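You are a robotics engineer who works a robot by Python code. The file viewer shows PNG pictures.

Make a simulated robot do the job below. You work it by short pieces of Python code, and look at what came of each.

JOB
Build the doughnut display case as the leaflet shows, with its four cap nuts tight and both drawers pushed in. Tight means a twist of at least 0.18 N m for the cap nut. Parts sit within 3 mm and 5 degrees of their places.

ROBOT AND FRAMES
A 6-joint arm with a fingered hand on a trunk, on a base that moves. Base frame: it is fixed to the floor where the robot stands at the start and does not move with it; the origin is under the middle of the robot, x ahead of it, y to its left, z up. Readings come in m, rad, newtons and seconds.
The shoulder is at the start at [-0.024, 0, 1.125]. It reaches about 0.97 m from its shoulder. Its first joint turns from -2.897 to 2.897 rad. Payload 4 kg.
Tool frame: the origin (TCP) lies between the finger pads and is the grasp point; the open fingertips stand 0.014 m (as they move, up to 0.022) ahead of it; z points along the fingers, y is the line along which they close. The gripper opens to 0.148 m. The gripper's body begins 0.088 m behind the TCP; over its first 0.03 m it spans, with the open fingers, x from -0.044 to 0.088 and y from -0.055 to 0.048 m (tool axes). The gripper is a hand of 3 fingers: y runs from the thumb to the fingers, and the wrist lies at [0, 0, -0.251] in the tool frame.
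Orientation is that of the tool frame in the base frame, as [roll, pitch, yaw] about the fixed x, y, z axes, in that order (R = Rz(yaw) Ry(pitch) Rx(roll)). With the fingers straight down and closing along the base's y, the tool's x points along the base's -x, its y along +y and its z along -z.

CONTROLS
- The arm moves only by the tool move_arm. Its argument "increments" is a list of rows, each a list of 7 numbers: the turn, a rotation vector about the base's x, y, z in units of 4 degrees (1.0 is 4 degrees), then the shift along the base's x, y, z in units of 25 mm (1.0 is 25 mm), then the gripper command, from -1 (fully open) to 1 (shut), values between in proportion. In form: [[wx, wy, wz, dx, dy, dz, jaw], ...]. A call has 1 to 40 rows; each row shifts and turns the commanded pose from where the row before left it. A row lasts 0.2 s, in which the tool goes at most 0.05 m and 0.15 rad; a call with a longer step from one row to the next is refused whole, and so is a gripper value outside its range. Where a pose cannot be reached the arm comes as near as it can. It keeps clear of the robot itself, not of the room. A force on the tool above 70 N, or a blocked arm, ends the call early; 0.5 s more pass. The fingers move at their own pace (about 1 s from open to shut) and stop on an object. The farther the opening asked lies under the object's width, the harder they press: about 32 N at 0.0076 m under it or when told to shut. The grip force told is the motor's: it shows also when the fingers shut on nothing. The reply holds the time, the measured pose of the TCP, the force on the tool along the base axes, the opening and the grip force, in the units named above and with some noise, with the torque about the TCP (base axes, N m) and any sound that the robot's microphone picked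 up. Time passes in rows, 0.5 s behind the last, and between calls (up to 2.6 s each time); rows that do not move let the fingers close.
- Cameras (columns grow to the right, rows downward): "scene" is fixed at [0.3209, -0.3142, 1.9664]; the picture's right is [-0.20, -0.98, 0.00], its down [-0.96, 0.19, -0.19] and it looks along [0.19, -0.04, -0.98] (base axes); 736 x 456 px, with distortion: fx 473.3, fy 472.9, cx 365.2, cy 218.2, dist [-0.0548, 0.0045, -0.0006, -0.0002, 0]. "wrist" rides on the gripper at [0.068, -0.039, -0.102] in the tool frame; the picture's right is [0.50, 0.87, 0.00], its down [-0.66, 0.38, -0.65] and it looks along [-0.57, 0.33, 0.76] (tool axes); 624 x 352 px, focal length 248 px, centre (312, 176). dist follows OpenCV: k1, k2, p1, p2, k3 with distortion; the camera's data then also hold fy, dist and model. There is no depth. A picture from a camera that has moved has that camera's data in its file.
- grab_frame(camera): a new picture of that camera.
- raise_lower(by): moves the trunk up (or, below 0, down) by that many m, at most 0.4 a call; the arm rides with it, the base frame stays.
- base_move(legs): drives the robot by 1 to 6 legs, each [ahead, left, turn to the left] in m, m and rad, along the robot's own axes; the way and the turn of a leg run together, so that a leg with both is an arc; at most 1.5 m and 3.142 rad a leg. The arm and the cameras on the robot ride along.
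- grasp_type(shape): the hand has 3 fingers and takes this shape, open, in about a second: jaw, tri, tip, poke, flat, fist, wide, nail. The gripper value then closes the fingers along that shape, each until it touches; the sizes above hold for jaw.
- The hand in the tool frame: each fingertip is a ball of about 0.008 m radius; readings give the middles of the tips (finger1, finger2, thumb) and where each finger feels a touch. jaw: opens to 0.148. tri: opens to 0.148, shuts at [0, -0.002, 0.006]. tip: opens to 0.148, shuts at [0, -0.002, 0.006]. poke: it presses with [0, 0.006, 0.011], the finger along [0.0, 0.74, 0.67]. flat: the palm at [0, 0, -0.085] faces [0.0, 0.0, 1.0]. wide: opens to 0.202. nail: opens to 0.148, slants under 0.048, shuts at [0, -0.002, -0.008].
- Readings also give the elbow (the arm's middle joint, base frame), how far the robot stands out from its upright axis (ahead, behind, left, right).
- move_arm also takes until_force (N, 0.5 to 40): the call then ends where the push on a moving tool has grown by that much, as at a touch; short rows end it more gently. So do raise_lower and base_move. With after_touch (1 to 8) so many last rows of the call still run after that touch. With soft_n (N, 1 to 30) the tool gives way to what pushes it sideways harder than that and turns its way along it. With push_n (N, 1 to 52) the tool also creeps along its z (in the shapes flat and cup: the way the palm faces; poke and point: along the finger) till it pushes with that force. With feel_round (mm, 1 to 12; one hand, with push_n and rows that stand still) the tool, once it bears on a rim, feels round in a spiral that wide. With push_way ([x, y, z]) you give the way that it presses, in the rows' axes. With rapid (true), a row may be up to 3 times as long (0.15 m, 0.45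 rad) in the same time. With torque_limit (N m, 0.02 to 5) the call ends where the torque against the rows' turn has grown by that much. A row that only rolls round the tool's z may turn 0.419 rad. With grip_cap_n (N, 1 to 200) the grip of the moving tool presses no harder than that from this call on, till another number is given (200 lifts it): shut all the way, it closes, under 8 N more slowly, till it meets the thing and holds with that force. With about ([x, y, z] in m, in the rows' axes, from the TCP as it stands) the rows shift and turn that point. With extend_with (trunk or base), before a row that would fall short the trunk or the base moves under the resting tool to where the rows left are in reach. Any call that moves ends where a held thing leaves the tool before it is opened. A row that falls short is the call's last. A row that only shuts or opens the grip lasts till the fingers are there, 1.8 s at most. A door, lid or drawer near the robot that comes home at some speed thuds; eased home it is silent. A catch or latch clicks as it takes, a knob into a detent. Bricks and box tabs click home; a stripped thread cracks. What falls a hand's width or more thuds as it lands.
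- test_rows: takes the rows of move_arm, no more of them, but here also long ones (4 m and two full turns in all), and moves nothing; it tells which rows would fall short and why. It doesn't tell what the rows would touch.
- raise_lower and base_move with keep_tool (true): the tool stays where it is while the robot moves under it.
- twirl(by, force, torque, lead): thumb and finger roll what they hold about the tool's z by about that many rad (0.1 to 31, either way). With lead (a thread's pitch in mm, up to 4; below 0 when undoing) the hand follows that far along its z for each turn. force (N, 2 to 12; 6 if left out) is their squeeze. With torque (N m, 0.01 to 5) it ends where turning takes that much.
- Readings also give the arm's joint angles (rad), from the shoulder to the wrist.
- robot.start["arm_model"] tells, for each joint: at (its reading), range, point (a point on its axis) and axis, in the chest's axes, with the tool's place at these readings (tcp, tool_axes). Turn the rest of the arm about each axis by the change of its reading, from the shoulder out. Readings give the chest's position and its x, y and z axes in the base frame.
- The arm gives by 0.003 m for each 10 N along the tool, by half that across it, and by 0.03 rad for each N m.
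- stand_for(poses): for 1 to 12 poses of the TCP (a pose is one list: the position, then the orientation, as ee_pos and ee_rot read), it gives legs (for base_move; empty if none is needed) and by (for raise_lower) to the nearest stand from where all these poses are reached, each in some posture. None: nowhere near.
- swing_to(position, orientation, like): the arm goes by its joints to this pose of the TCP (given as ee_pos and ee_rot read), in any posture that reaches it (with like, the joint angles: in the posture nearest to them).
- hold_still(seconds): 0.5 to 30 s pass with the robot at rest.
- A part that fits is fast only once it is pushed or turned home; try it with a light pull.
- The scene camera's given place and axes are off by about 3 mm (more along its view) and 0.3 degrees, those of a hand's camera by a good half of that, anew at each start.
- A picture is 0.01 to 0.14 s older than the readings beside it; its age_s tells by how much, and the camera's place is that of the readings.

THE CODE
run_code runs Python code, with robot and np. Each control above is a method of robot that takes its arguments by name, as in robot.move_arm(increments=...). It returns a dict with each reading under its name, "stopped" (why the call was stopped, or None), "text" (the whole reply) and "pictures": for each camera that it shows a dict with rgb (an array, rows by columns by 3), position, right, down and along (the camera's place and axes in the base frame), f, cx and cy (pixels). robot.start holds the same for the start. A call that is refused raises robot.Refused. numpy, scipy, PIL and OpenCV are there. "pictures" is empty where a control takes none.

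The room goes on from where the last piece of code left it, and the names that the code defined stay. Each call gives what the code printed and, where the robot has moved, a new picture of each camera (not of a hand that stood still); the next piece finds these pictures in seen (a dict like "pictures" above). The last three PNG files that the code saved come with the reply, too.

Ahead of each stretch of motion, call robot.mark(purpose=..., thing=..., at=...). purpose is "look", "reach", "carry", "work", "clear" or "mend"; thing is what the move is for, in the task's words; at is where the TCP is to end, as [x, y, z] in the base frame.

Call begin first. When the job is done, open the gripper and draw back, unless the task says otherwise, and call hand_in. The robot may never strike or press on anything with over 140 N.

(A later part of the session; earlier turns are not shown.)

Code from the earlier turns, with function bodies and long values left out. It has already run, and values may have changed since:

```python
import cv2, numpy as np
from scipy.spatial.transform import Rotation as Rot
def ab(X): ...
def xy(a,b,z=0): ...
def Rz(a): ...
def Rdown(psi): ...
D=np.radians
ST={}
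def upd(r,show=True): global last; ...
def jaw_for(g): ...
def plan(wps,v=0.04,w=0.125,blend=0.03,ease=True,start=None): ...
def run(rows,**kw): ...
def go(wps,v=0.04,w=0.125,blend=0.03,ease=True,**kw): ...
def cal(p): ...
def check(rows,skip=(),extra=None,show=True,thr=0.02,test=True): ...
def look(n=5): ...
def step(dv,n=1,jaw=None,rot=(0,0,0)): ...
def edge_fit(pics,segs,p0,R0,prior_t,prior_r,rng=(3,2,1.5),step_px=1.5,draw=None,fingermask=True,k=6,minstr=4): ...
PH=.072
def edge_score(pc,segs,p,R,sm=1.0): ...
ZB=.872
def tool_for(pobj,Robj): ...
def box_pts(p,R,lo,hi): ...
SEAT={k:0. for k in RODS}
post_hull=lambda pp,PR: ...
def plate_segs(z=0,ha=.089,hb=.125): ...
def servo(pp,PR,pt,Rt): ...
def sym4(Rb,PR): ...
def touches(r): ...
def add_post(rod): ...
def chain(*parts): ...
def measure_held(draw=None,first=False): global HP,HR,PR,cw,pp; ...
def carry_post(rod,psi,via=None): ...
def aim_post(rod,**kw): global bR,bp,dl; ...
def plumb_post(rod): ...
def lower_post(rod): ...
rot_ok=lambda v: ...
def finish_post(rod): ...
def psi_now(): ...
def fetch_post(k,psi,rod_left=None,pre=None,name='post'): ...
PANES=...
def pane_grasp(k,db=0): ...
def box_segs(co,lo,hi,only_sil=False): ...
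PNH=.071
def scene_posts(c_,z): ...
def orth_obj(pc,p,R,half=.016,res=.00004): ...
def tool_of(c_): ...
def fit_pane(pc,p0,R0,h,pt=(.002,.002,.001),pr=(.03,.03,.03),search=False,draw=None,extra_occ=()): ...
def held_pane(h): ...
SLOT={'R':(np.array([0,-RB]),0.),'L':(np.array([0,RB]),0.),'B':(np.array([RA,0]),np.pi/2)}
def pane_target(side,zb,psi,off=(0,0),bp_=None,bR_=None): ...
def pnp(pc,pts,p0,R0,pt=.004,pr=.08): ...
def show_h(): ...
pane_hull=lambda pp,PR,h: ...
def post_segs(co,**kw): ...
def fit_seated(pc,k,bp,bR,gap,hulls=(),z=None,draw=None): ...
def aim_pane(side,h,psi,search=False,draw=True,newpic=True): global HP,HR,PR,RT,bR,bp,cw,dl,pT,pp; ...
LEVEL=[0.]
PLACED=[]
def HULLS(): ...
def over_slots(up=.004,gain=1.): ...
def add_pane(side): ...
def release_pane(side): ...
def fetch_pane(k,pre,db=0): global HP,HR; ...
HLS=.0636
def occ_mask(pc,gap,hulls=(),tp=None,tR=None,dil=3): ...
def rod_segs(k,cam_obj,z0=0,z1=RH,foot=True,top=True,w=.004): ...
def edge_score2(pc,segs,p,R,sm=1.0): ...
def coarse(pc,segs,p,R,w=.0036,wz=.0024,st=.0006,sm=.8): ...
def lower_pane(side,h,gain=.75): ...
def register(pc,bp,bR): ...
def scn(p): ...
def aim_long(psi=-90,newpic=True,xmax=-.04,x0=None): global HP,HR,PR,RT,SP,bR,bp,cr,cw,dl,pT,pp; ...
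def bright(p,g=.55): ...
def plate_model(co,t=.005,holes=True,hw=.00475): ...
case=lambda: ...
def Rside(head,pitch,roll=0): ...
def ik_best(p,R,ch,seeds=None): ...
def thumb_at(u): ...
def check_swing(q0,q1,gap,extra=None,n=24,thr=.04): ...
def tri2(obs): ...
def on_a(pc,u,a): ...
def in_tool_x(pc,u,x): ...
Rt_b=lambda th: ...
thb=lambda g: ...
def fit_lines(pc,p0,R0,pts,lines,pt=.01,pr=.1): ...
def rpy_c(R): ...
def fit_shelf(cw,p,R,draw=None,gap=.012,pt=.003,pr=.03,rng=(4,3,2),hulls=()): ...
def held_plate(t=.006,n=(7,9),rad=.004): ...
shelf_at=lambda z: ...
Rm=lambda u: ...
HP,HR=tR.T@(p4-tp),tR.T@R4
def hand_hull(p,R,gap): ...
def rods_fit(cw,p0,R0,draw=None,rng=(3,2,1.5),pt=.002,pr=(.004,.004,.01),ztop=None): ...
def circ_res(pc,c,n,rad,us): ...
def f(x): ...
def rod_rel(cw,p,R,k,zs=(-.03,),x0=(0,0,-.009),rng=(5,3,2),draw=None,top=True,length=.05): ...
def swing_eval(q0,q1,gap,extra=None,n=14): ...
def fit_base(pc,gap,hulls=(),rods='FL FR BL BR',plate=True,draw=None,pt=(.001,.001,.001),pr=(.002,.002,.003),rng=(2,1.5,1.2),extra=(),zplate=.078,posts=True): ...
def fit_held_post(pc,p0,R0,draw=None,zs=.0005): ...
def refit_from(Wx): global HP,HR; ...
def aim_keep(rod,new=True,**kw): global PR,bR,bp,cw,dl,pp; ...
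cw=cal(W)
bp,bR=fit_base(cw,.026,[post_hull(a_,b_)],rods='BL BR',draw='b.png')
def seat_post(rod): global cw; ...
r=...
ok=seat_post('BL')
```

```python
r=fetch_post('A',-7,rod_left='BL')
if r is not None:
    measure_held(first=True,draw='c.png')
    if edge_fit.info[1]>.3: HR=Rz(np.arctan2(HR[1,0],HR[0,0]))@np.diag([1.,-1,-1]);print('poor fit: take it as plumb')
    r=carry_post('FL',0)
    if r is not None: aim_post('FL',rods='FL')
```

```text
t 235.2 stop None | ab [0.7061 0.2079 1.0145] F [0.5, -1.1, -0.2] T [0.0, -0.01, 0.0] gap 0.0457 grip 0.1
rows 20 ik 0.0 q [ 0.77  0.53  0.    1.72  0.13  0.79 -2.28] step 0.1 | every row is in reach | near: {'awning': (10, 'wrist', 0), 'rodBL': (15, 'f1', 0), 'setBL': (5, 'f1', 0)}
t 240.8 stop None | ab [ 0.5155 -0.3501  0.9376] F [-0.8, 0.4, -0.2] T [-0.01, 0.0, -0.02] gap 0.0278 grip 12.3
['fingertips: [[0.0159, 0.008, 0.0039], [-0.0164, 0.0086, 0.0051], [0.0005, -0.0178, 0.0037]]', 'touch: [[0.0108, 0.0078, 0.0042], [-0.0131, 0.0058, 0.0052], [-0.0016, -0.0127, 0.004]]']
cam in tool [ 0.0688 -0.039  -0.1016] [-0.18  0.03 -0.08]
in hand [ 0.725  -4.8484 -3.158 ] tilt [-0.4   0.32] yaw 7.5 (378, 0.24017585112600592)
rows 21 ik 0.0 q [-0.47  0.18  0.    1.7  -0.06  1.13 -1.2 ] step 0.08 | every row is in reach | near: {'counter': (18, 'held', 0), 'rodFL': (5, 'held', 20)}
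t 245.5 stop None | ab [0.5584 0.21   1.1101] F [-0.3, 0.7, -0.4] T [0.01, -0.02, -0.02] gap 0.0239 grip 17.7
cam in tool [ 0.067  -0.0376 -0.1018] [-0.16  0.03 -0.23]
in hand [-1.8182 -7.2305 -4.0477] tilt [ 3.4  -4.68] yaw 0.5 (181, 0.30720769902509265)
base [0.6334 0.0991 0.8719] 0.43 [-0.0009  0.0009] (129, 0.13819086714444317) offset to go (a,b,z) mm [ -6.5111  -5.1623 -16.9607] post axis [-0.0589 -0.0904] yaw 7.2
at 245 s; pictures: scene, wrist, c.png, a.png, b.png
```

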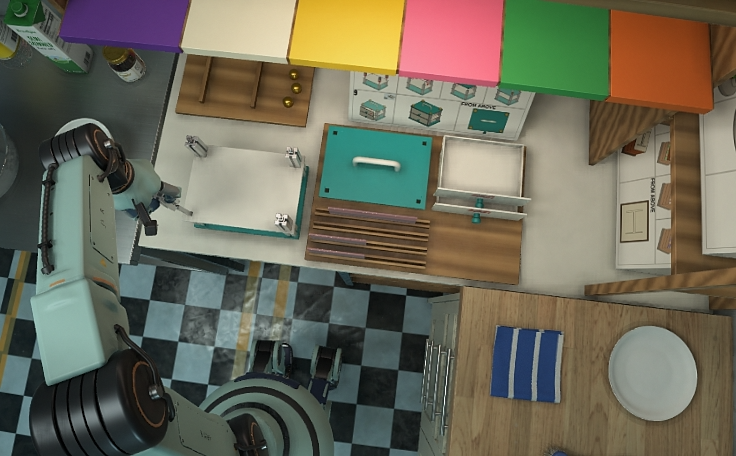

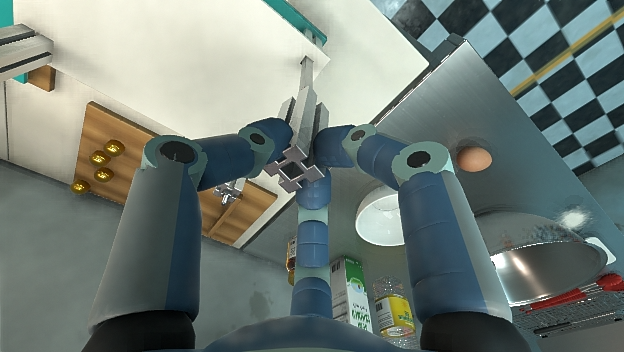

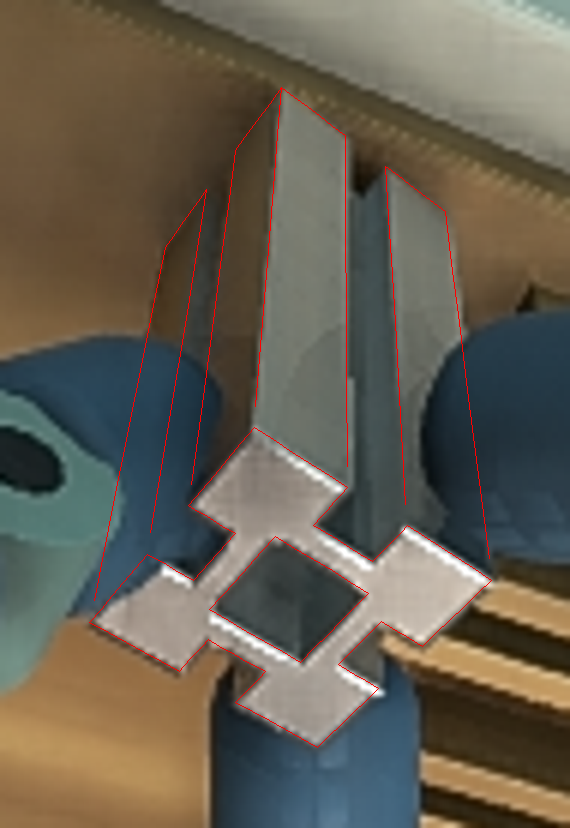

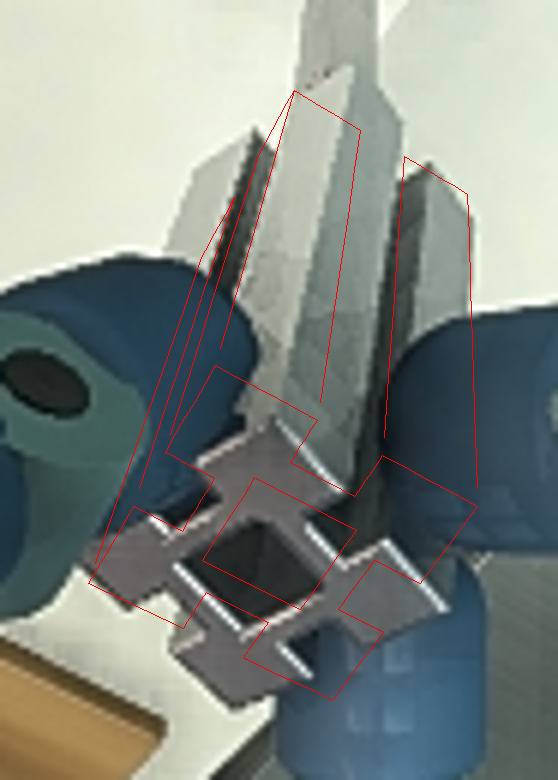

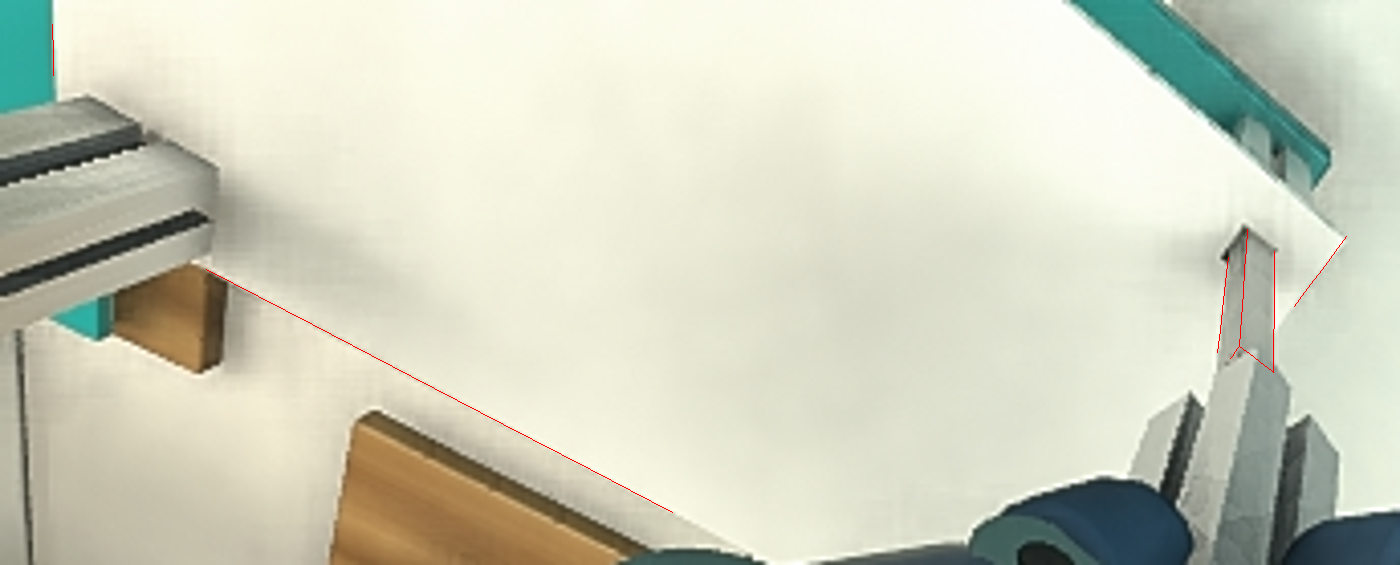

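```python
print(touches(last))
tp,tR=tool_of(cw);top=None;best=None
for y in D(np.arange(10,40,3)):
    R0=tR@Rz(y)@np.diag([1.,-1,-1]);p0=tp+tR@np.array([0,-.005,-.003])
    top=[s_ for s_ in post_segs(R0.T@(cw['position']-p0)) if s_[0][2]==0 and s_[1][2]==0]
    for dx in np.arange(-.008,.0081,.001):
        for dy in np.arange(-.008,.0081,.001):
            sc_=edge_score(cw,top,p0+[dx,dy,0],R0)
            if best is None or sc_>best[0]: best=(sc_,p0+[dx,dy,0],R0,y)
print(np.degrees(best[3]))
pp,PR=fit_held_post(cw,best[1],best[2],zs=.0015,draw='a.png');HP,HR=tR.T@(pp-tp),tR.T@PR
print('in hand',HP*1e3,'tilt',np.degrees(HR[:2,2]).round(2),'yaw',round(np.degrees(np.arctan2(HR[1,0],HR[0,0])),1),edge_fit.info)
aim_keep('FL',new=False,rods='FL')
```

```text
['fingertips: [[0.0078, 0.0055, 0.0023], [-0.0119, 0.0092, 0.0042], [0.0005, -0.0178, 0.0037]]', 'touch: [[0.0033, 0.0039, 0.0031], [-0.0082, 0.0051, 0.0045], [0.0006, -0.0166, 0.0038]]']
25.0
in hand [-5.4885 -7.7071 -4.3685] tilt [-2.73 -3.62] yaw 24.2 (359, 0.2316899578281567)
base [0.6334 0.0991 0.8719] 0.41 [-0.0006  0.001 ] (120, 0.14505546673894656) offset to go (a,b,z) mm [ -2.6584  -2.8    -17.0977] post axis [ 0.0445 -0.058 ] yaw -16.54
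at 245 s; pictures: a.png, b.png
```

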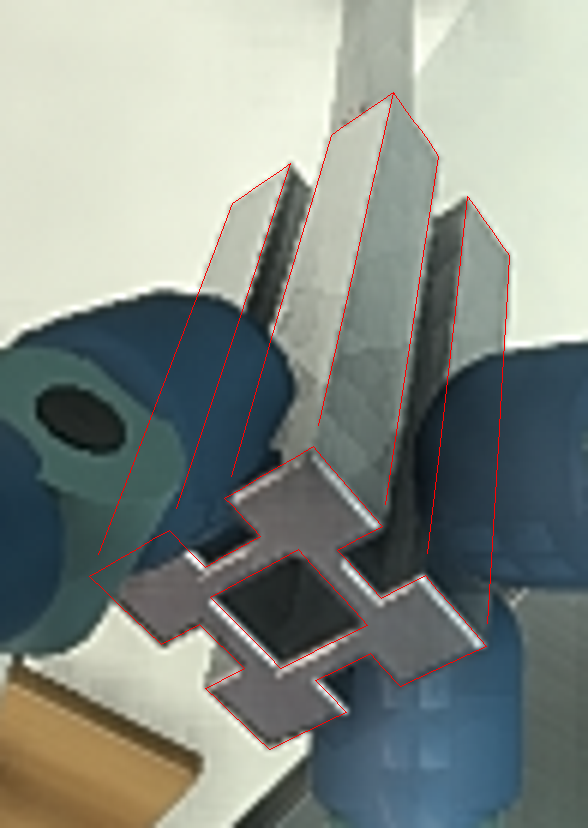

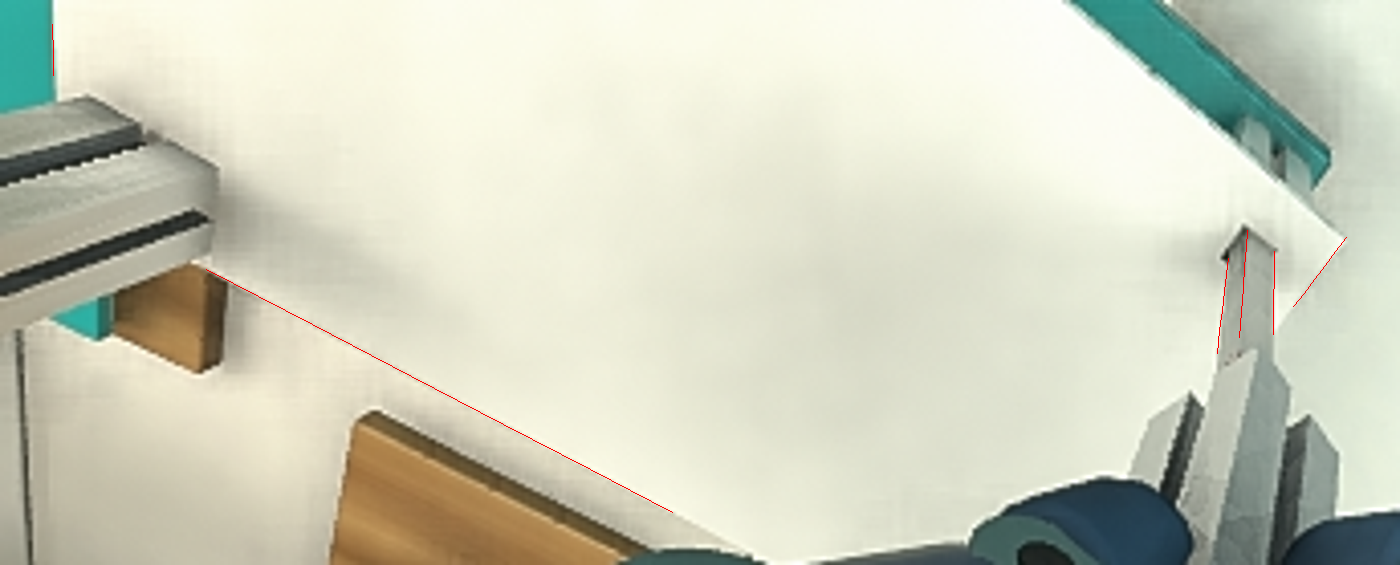

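```python
plumb_post('FL');aim_post('FL',rods='FL');print(touches(last))
```

```text
t 246.8 stop None | ab [0.5531 0.2114 1.1081] F [0.0, -0.3, -0.3] T [0.0, 0.01, -0.01] gap 0.0243 grip 18.9
cam in tool [ 0.0688 -0.04   -0.1013] [-0.18  0.06 -0.1 ]
in hand [-6.0122 -7.4777 -3.589 ] tilt [-1.9 -2.4] yaw 24.9 (353, 0.25719500986277405)
base [0.6334 0.0979 0.8723] 0.29 [-0.0009 -0.0005] (105, 0.12985235309948523) offset to go (a,b,z) mm [ -1.7892  -0.5974 -13.8116] post axis [-0.0126  0.0142] yaw 0.01
['fingertips: [[0.0086, 0.0048, 0.0032], [-0.012, 0.0079, 0.0035], [0.0005, -0.0178, 0.0037]]', 'touch: [[0.0033, 0.0031, 0.0036], [-0.0097, 0.0045, 0.0044], [0.0001, -0.0164, 0.0043]]']
at 247 s; pictures: scene, wrist, a.png, b.png
```

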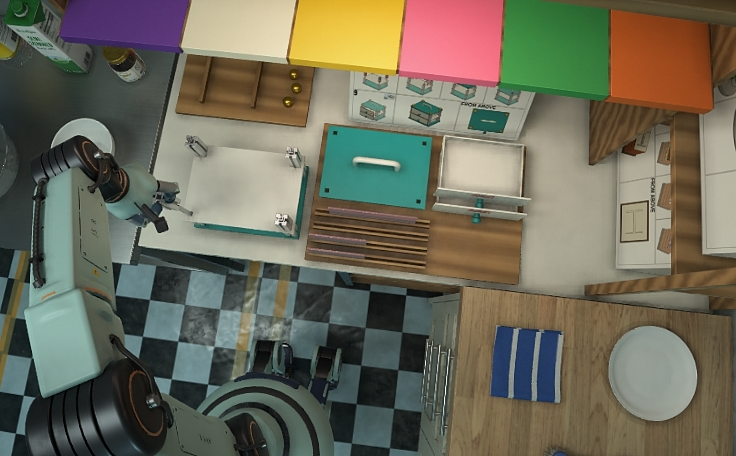

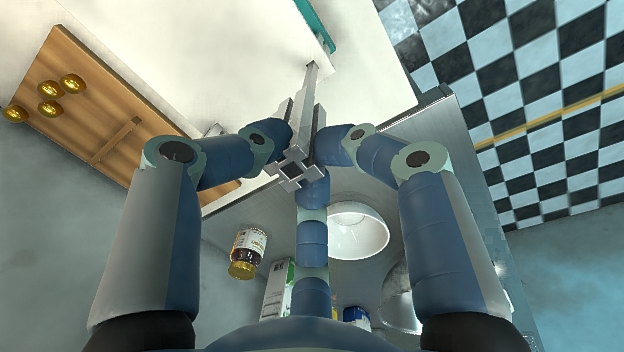

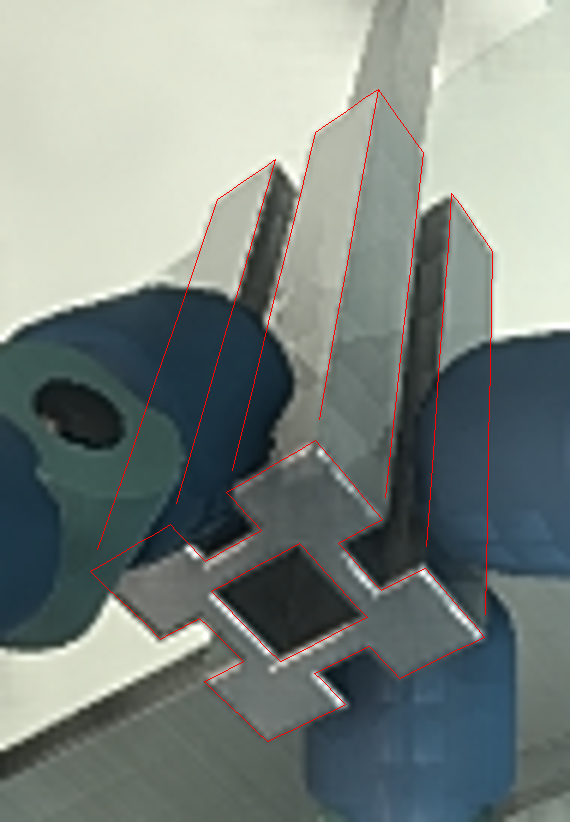

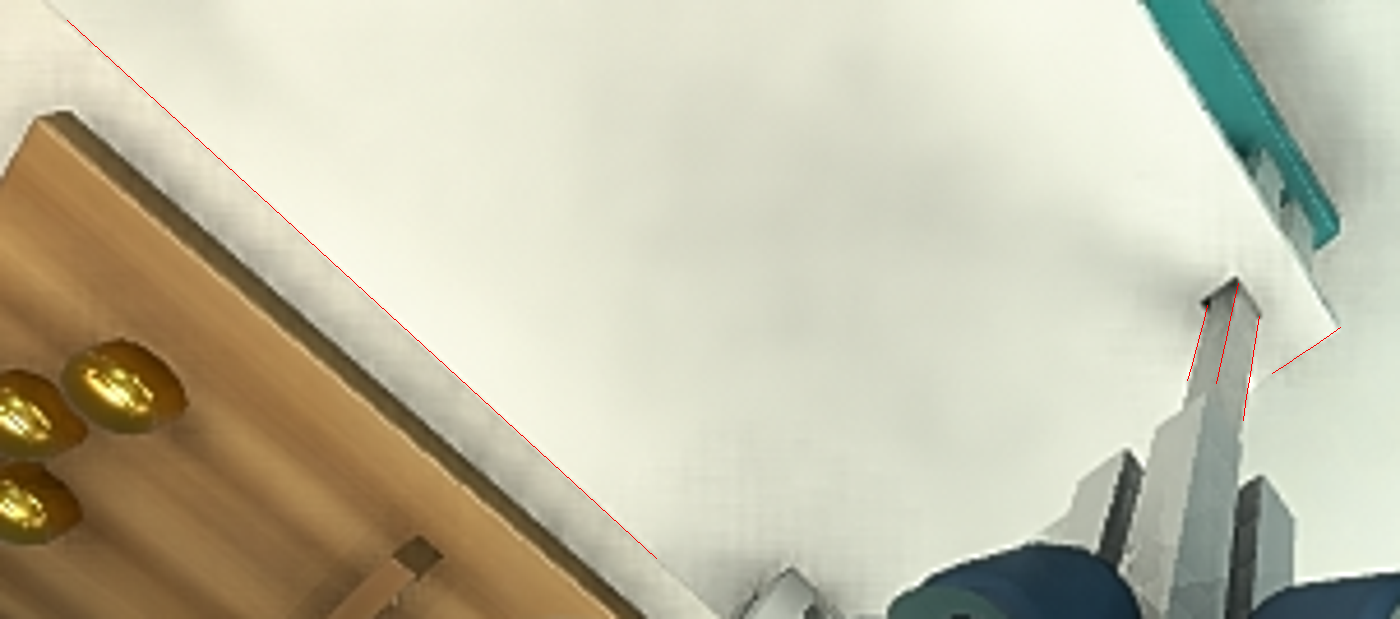

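```python
dl[:2]*=.9
ok=seat_post('FL');print(ok)
```

```text
t 248.6 stop None | ab [0.5531 0.2091 1.0829] F [-0.1, 0.7, -0.8] T [0.05, -0.01, 0.02] gap 0.0248 grip 18.2
t 250.2 stop None | ab [0.5529 0.2102 1.0242] F [2.0, -0.2, -0.5] T [0.04, 0.01, 0.0] gap 0.0246 grip 18.8
t 251.6 stop None | ab [0.5525 0.2089 1.0139] F [2.7, 0.3, 1.8] T [0.01, -0.01, 0.01] gap 0.0244 grip 18.3
['fingertips: [[0.0099, 0.0054, 0.0023], [-0.0112, 0.0088, 0.0041], [0.0005, -0.0178, 0.0037]]', 'touch: [[0.0036, 0.0022, 0.0029], [-0.0104, 0.0048, 0.0056], [-0.0008, -0.0172, 0.0045]]']
cam in tool [ 0.0677 -0.0387 -0.102 ] [-0.27  0.02 -0.05]
post top [0.5608 0.2066 1.0196] [-5.5252 -6.9959 -4.7346] [-0.0172 -0.0048  0.9999] yaw -0.0 (332, 0.2807147331966812)
True
at 252 s; pictures: scene, wrist, a.png
```

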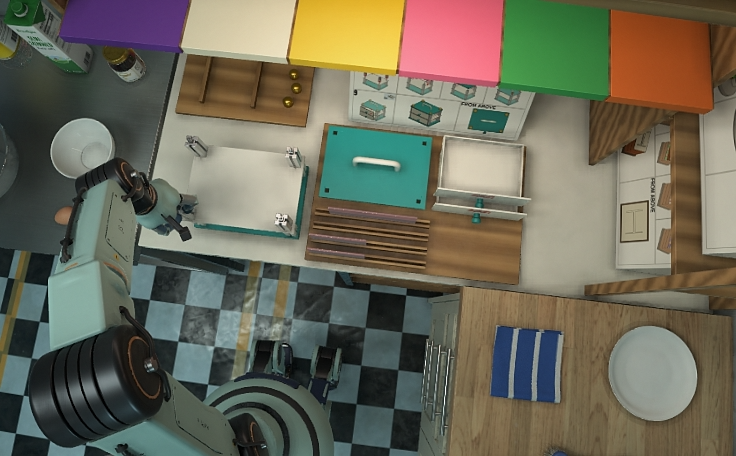

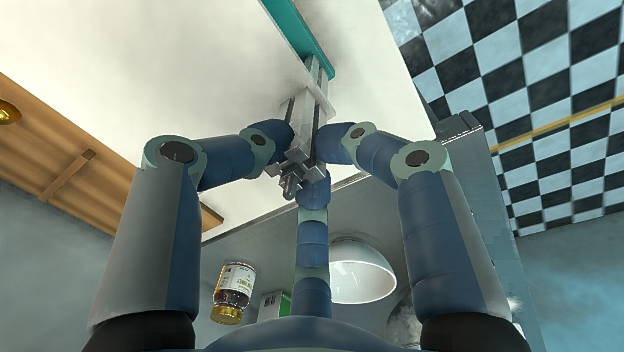

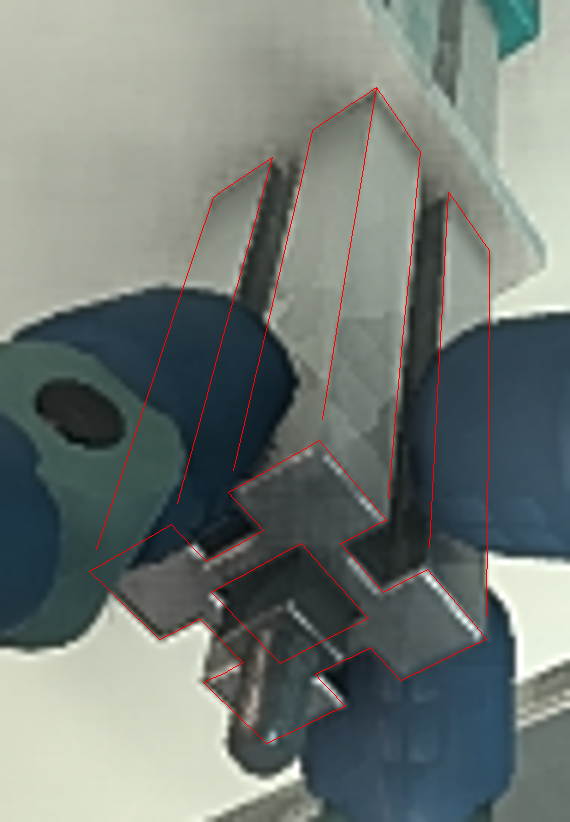

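```python
print(PANES,SLOT,PNH,ZB,PH)
PLACED.clear();LEVEL[0]=.077
robot.mark(purpose='clear',thing='post',at=list(np.r_[ST['p'][:2],1.08]))
r=run(step([0,0,0],1,jaw=jaw_for(.05)));add_post('FL')
for k in SEAT: SEAT[k]=.149
_fb=fit_base
def fit_base(*a,**kw):
    kw['plate']=True;kw['zplate']=.077
    return _fb(*a,**kw)
ps0=psi_now();print(ps0)
pre=[(np.r_[ST['p'][:2],1.08],None),(xy(.535,-.04,1.085),Rdown(D(ps0+(-90-ps0)*.75)),jaw_for(.03))]
r=fetch_pane('s1',pre)
if r is not None:
    cw=cal(look());tp,tR=tool_of(cw);pp,PR=fit_pane(cw,tp+tR@HP,tR@HR,HLS,search=True,draw='a.png');HP,HR=tR.T@(pp-tp),tR.T@PR;show_h()
```

```text
{'L2': (0.614, -0.193, 0.0995), 'L1': (0.582, -0.193, 0.0995), 's3': (0.55, -0.123, 0.0635), 's4': (0.55, -0.2635, 0.0635), 's1': (0.518, -0.123, 0.0635), 's2': (0.518, -0.2635, 0.0635)} {'R': (array([ 0.   , -0.108]), 0.0), 'L': (array([0.   , 0.108]), 0.0), 'B': (array([0.072, 0.   ]), 1.5707963267948966)} 0.071 0.872 0.072
t 252.8 stop None | ab [0.5533 0.2094 1.0151] F [-0.4, -0.7, 0.1] T [-0.03, -0.01, 0.03] gap 0.0486 grip 0.1
25.329068403380006
rows 22 ik 0.0 q [ 0.33  0.29  0.    2.13  0.08  0.59 -0.37] step 0.09 | every row is in reach | near: {'rodFL': (14, 'th', 0), 'panes3': (3, 'f1', 21), 'panes1': (3, 'f1', 20), 'setFL': (6, 'th', 0)}
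t 258.8 stop None | ab [ 0.5204 -0.1228  0.9331] F [-0.1, -0.9, 0.5] T [0.0, 0.01, -0.05] gap 0.0042 grip 25.0
['fingertips: [[0.0059, 0.0039, 0.0032], [-0.005, 0.0043, 0.0045], [-0.0004, -0.0096, 0.0042]]', 'touch: [-, -, [-0.0002, -0.0059, 0.0051]]']
cam in tool [ 0.0667 -0.0384 -0.1015] [-0.08  0.06  0.04]
in hand [ 2.82 -4.62 -7.73] [ 2.15 -0.24 -0.31] (316, 0.1564767941224555)
at 259 s; pictures: scene, wrist, a.png
```

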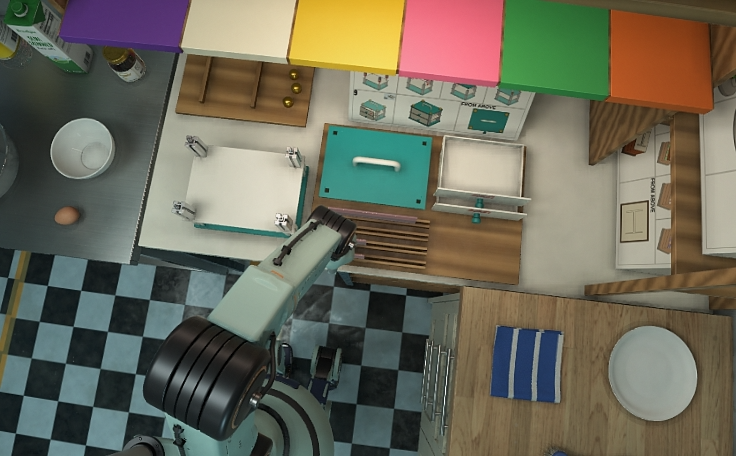

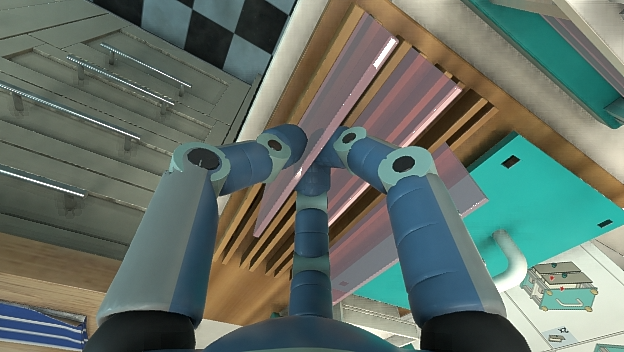

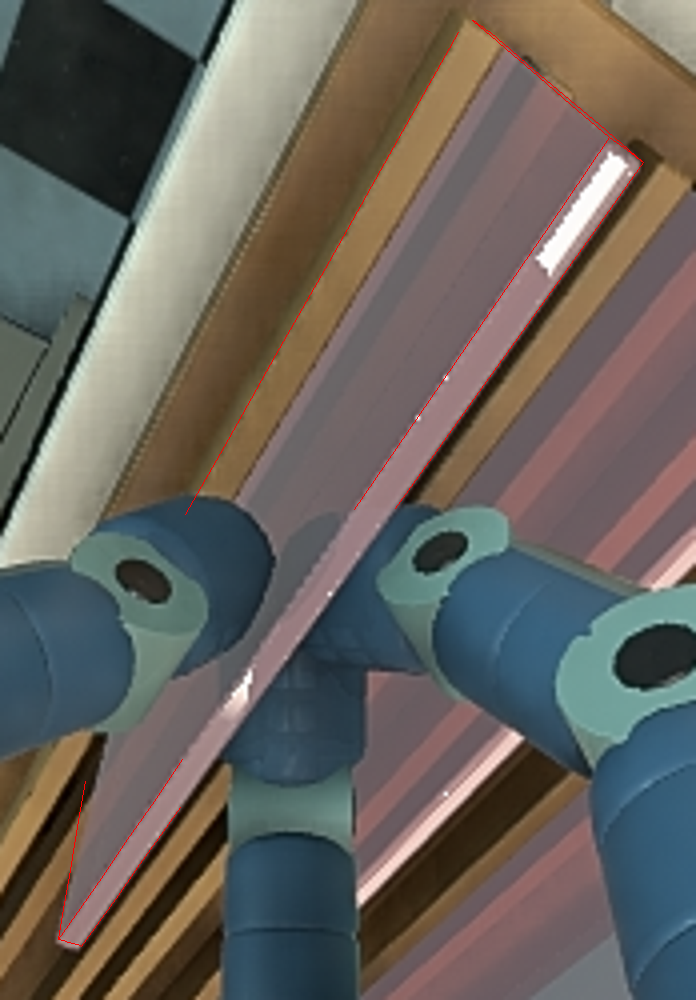

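```python
HR=np.diag([1.,-1,-1])
def carry_pane(side,psi,off,h,via):
    pT,RT=pane_target(side,LEVEL[0]+PH+.019,psi,off);ph,Rh=tool_for(pT,RT)
    rows=plan([(ST['p']+[0,0,.06],None)]+via+[(ph,Rh)],v=.034,w=.13,blend=.03)
    if not check(rows,extra=held_pane(h)): return None
    robot.mark(purpose='carry',thing='pane',at=list(tool_for(*pane_target(side,LEVEL[0],psi))[0]))
    return run(rows)
r=carry_pane('L',0,(0,-.022),HLS,[(xy(.56,-.125,1.12),Rdown(D(-50))),(xy(.625,.0,1.125),Rdown(D(-12)))])
if r is not None: aim_pane('L',HLS,0,search=True)
```

```text
rows 20 ik 0.0 q [-0.36  0.35  0.    1.46 -0.05  1.21 -1.18] step 0.12 | every row is in reach | near: {'counter': (18, 'held', 0), 'rodFL': (17, 'held', 19), 'rodBL': (17, 'held', 19), 'panes3': (12, 'f1', 0)}
t 263.2 stop None | ab [0.6352 0.1896 1.1018] F [0.2, 0.6, -0.4] T [-0.02, -0.02, 0.01] gap 0.0043 grip 24.9
cam in tool [ 0.0682 -0.0394 -0.1024] [-0.21  0.06 -0.09]
in hand [ 2.65 -4.55 -8.9 ] [-1.07 -0.45 -0.08] (331, 0.10068513174263954)
base [0.6358 0.0985 0.8704] 0.17 [-0.0094 -0.0038] (137, 0.16613689334106377) 
 to go near end [  0.41  19.18 -20.82] far end [  0.41  18.82 -20.5 ] turn [-1.1  -0.15 -0.17]
at 263 s; pictures: scene, wrist, a.png, b.png
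```

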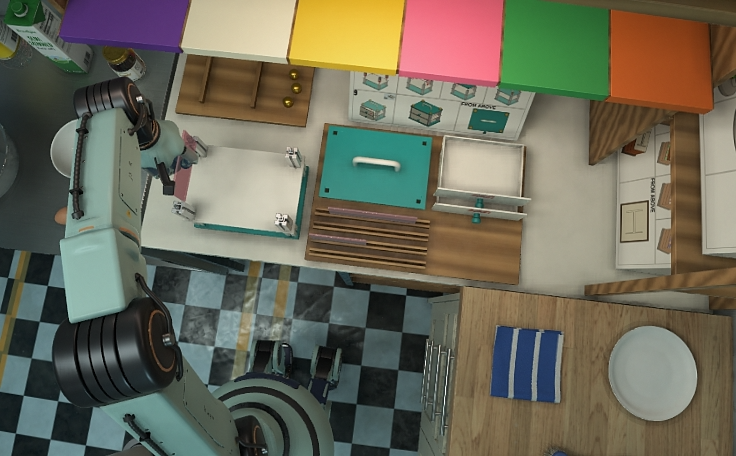

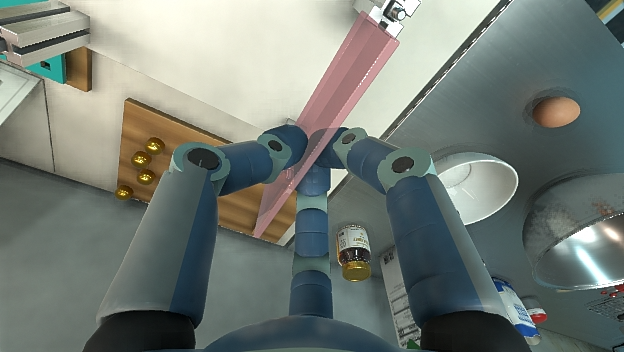

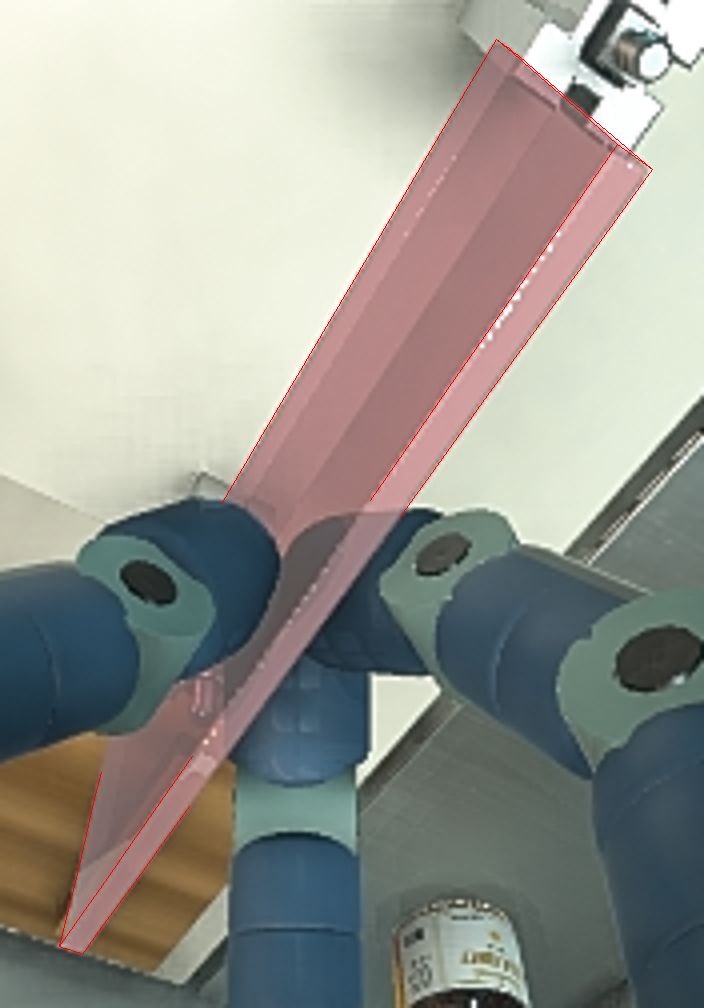

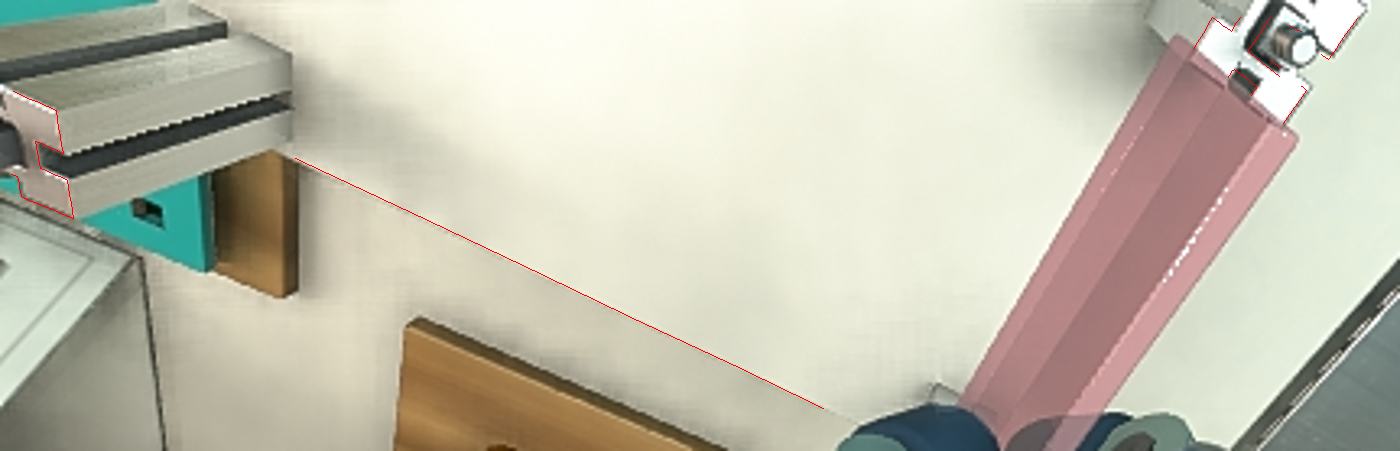

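```python
over_slots(up=.005);aim_pane('L',HLS,0)
o_=fit_seated(cw,'FL',bp,bR,.004,[pane_hull(pp,PR,HLS)],draw='c.png')
```

```text
t 264.3 stop None | ab [0.6376 0.2093 1.0867] F [0.6, 0.4, 0.3] T [0.02, 0.0, 0.01] gap 0.0043 grip 25.1
cam in tool [ 0.0693 -0.039  -0.1019] [-0.25  0.11 -0.05]
in hand [ 2.64 -4.54 -8.81] [-1.05 -0.44 -0.06] (338, 0.09772612016906893)
base [0.6337 0.097  0.8735] 0.39 [-0.0007  0.0001] (79, 0.08335418543783318) 
 to go near end [-2.1  -0.89 -2.21] far end [-2.09 -0.77 -2.73] turn [-0.05  0.23  0.05]
FL post off [ 0.19  0.24 -0.  ] yaw -2.3 (19, 0.17193856828253293)
at 264 s; pictures: scene, wrist, a.png, b.png, c.png
```

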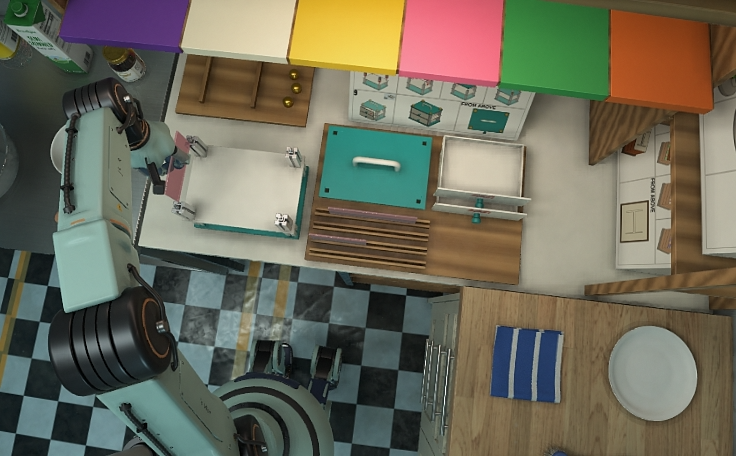

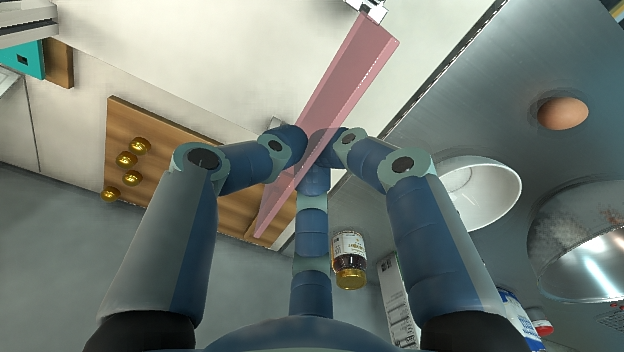

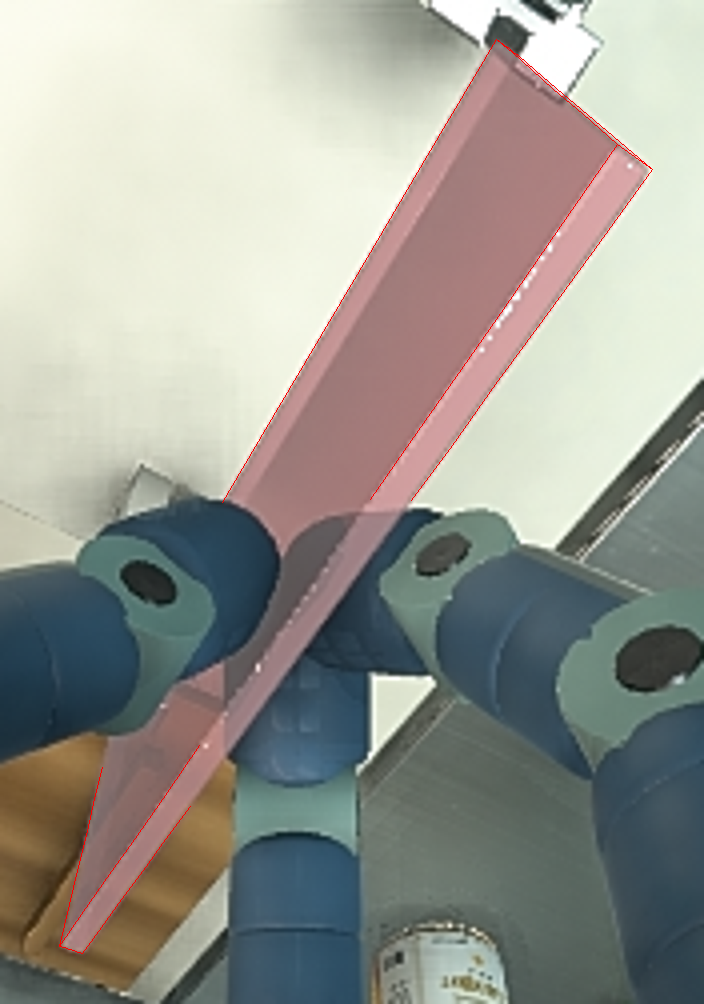

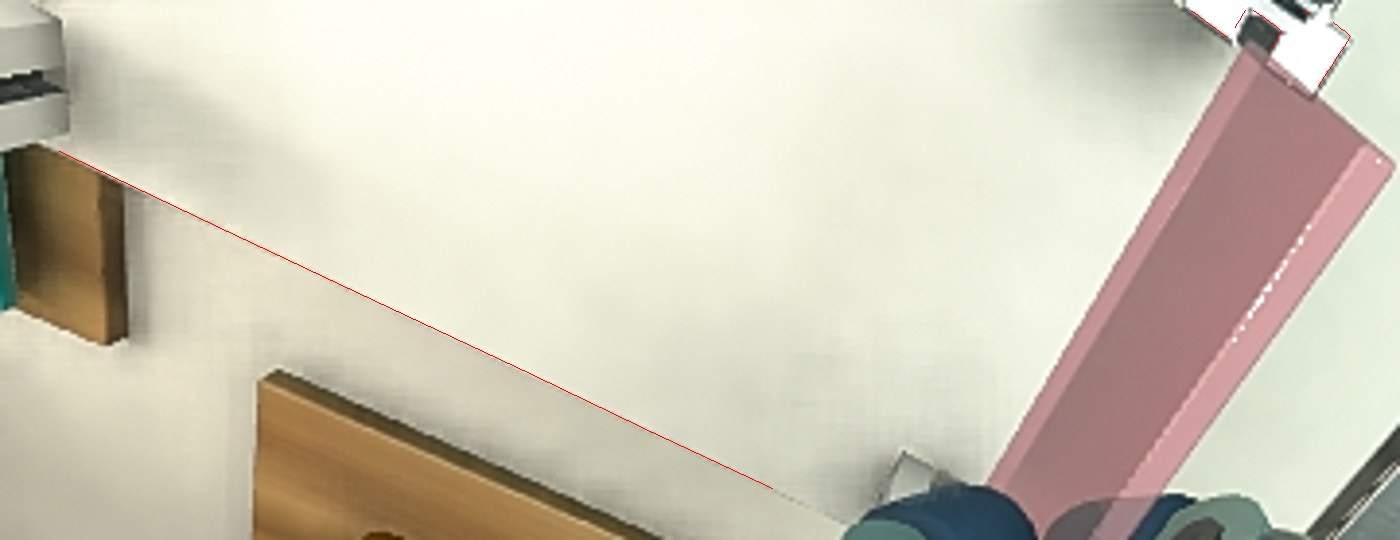

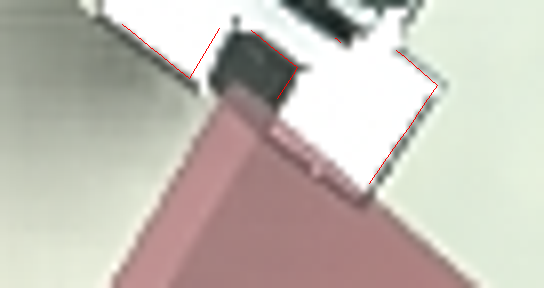

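```python
def lower_pane(side,h,gain=.75):
    rv=Rot.from_matrix(RT@PR.T).as_rotvec()*.6;bot=pp-PR[:,2]*PNH
    d=np.r_[dl[:2]*gain,0]+np.cross(rv,ST['p']-bot)
    r=run(step(d,rot=rv)+step([0,0,0])+step([0,0,dl[2]-.011],6),until_force=4)
    if r['stopped']: return False
    c_=cal(look(3));tp,tR=tool_of(c_);p1,R1=fit_pane(c_,tp+tR@HP,tR@HR,h,pt=.0015,draw='a.png')
    ch=np.degrees(Rot.from_matrix((tR.T@R1)@HR.T).as_rotvec());print('turned in hand',ch.round(2),'moved',((tR.T@(p1-tp)-HP)*1e3).round(1),edge_fit.info,'top',ab(p1))
    if np.abs(ch).max()>2 or edge_fit.info[1]>.3: print('check');return False
    r=go([(ST['p']+[0,0,ZB+LEVEL[0]+PNH+.005-p1[2]],None)],v=.014)
    r=run(step([0,0,-.009],4),until_force=4);return True
ok=lower_pane('L',HLS,gain=.9);print(ok)
```

```text
t 266.2 stop None | ab [0.6339 0.209  1.0725] F [0.4, 0.3, -0.4] T [-0.02, -0.01, 0.01] gap 0.0043 grip 24.3
cam in tool [ 0.0676 -0.0393 -0.1018] [-0.12  0.1   0.09]
turned in hand [-0.01  0.07 -0.03] moved [-0.   0.  -0.1] (331, 0.1024072499975005) top [0.6324 0.2051 1.0816]
t 267.7 stop None | ab [0.6347 0.2094 1.0158] F [1.4, 0.1, -0.6] T [-0.01, 0.0, 0.0] gap 0.0043 grip 25.8
t 269.3 stop stopped in row 4: the force on the tool changed by as much as was asked; the commanded pose now lies on the row's line, as far along as the tool got | ab [0.6355 0.2089 1.0105] F [0.7, 0.0, 1.7] T [-0.02, 0.01, 0.0] gap 0.0044 grip 24.6
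True
at 269 s; pictures: scene, wrist, a.png
```

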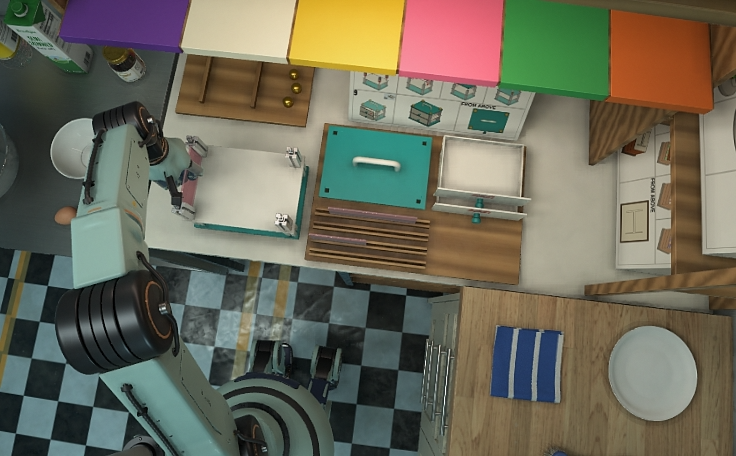

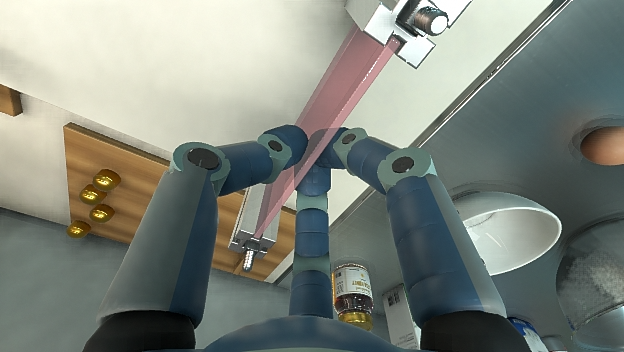

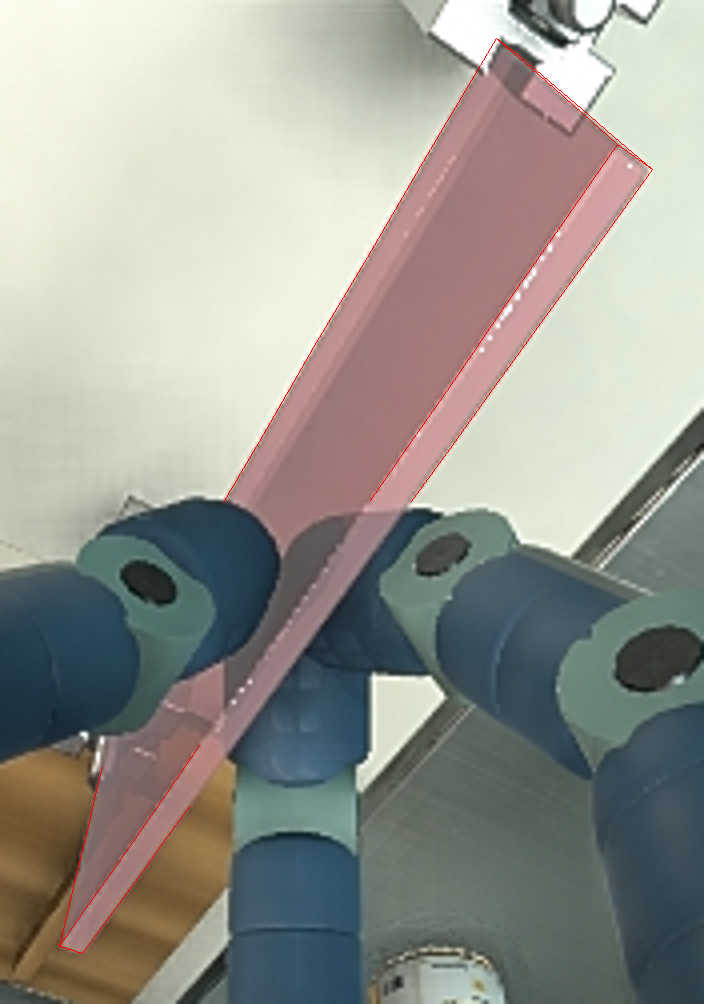

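```python
WL2=look(3)
release_pane('L')
pre=[(np.r_[ST['p'][:2],1.072],None),(xy(.60,-.05,1.078),Rdown(D(-65)))]
r=fetch_pane('s3',pre)
if r is not None:
    cw=cal(look());tp,tR=tool_of(cw);pp,PR=fit_pane(cw,tp+tR@np.array([.002,-.004,-.008]),tR@HR,HLS,search=True,draw='c.png');HP,HR=tR.T@(pp-tp),tR.T@PR;show_h()
    HR=np.diag([1.,-1,-1])
    r=carry_pane('R',0,(0,-.022),HLS,[(xy(.575,-.125,1.105),Rdown(D(-45)))])
    if r is not None: aim_pane('R',HLS,0,search=True)
```

```text
cam in tool [ 0.0688 -0.039  -0.1015] [-0.26  0.12 -0.01]
t 270.4 stop None | ab [0.6356 0.209  1.0102] F [-0.5, 0.0, 0.6] T [-0.02, 0.02, 0.01] gap 0.0259 grip 0.0
rows 19 ik 0.0 q [ 0.31  0.35  0.    2.03  0.07  0.64 -0.34] step 0.08 | every row is in reach | near: {'panes3': (3, 'f2', 17), 'setBL': (20, 'f2', 0), 'setL1': (2, 'f2', 0)}
t 276.1 stop None | ab [ 0.5514 -0.1214  0.935 ] F [0.7, -0.4, -0.5] T [-0.01, -0.02, 0.0] gap 0.0032 grip 25.2
['fingertips: [[0.0053, 0.0046, 0.0051], [-0.0062, 0.0043, 0.0042], [-0.0001, -0.0099, 0.0061]]', 'touch: [[0.0032, 0.0023, 0.0053], -, [-0.0002, -0.005, 0.006]]']
cam in tool [ 0.0677 -0.0391 -0.1024] [-0.14 -0.04  0.  ]
in hand [ 0.2  -1.47 -9.88] [4.52 0.74 0.78] (278, 0.40784789815497596)
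rows 16 ik 0.0 q [ 0.08  0.25  0.    1.61  0.01  1.15 -1.65] step 0.12 | every row is in reach | near: {'rodFR': (17, 'held', 15), 'rodBR': (17, 'held', 15)}
t 279.8 stop None | ab [ 0.6347 -0.0298  1.1005] F [-0.7, 0.2, -0.2] T [0.02, 0.0, 0.01] gap 0.0038 grip 24.9
cam in tool [ 0.0682 -0.0382 -0.1022] [-0.1  -0.19  0.06]
in hand [ 1.44 -3.31 -5.3 ] [-1.43 -1.    1.09] (333, 0.1827146968946744)
base [0.6334 0.1001 0.8699] 0.06 [-0.0007 -0.0028] (170, 0.16512584366867755) 
 to go near end [ -1.87  21.24 -15.68] far end [ -1.84  23.34 -17.79] turn [-1.14  0.96  0.93]
at 280 s; pictures: scene, wrist, c.png, a.png, b.png
```

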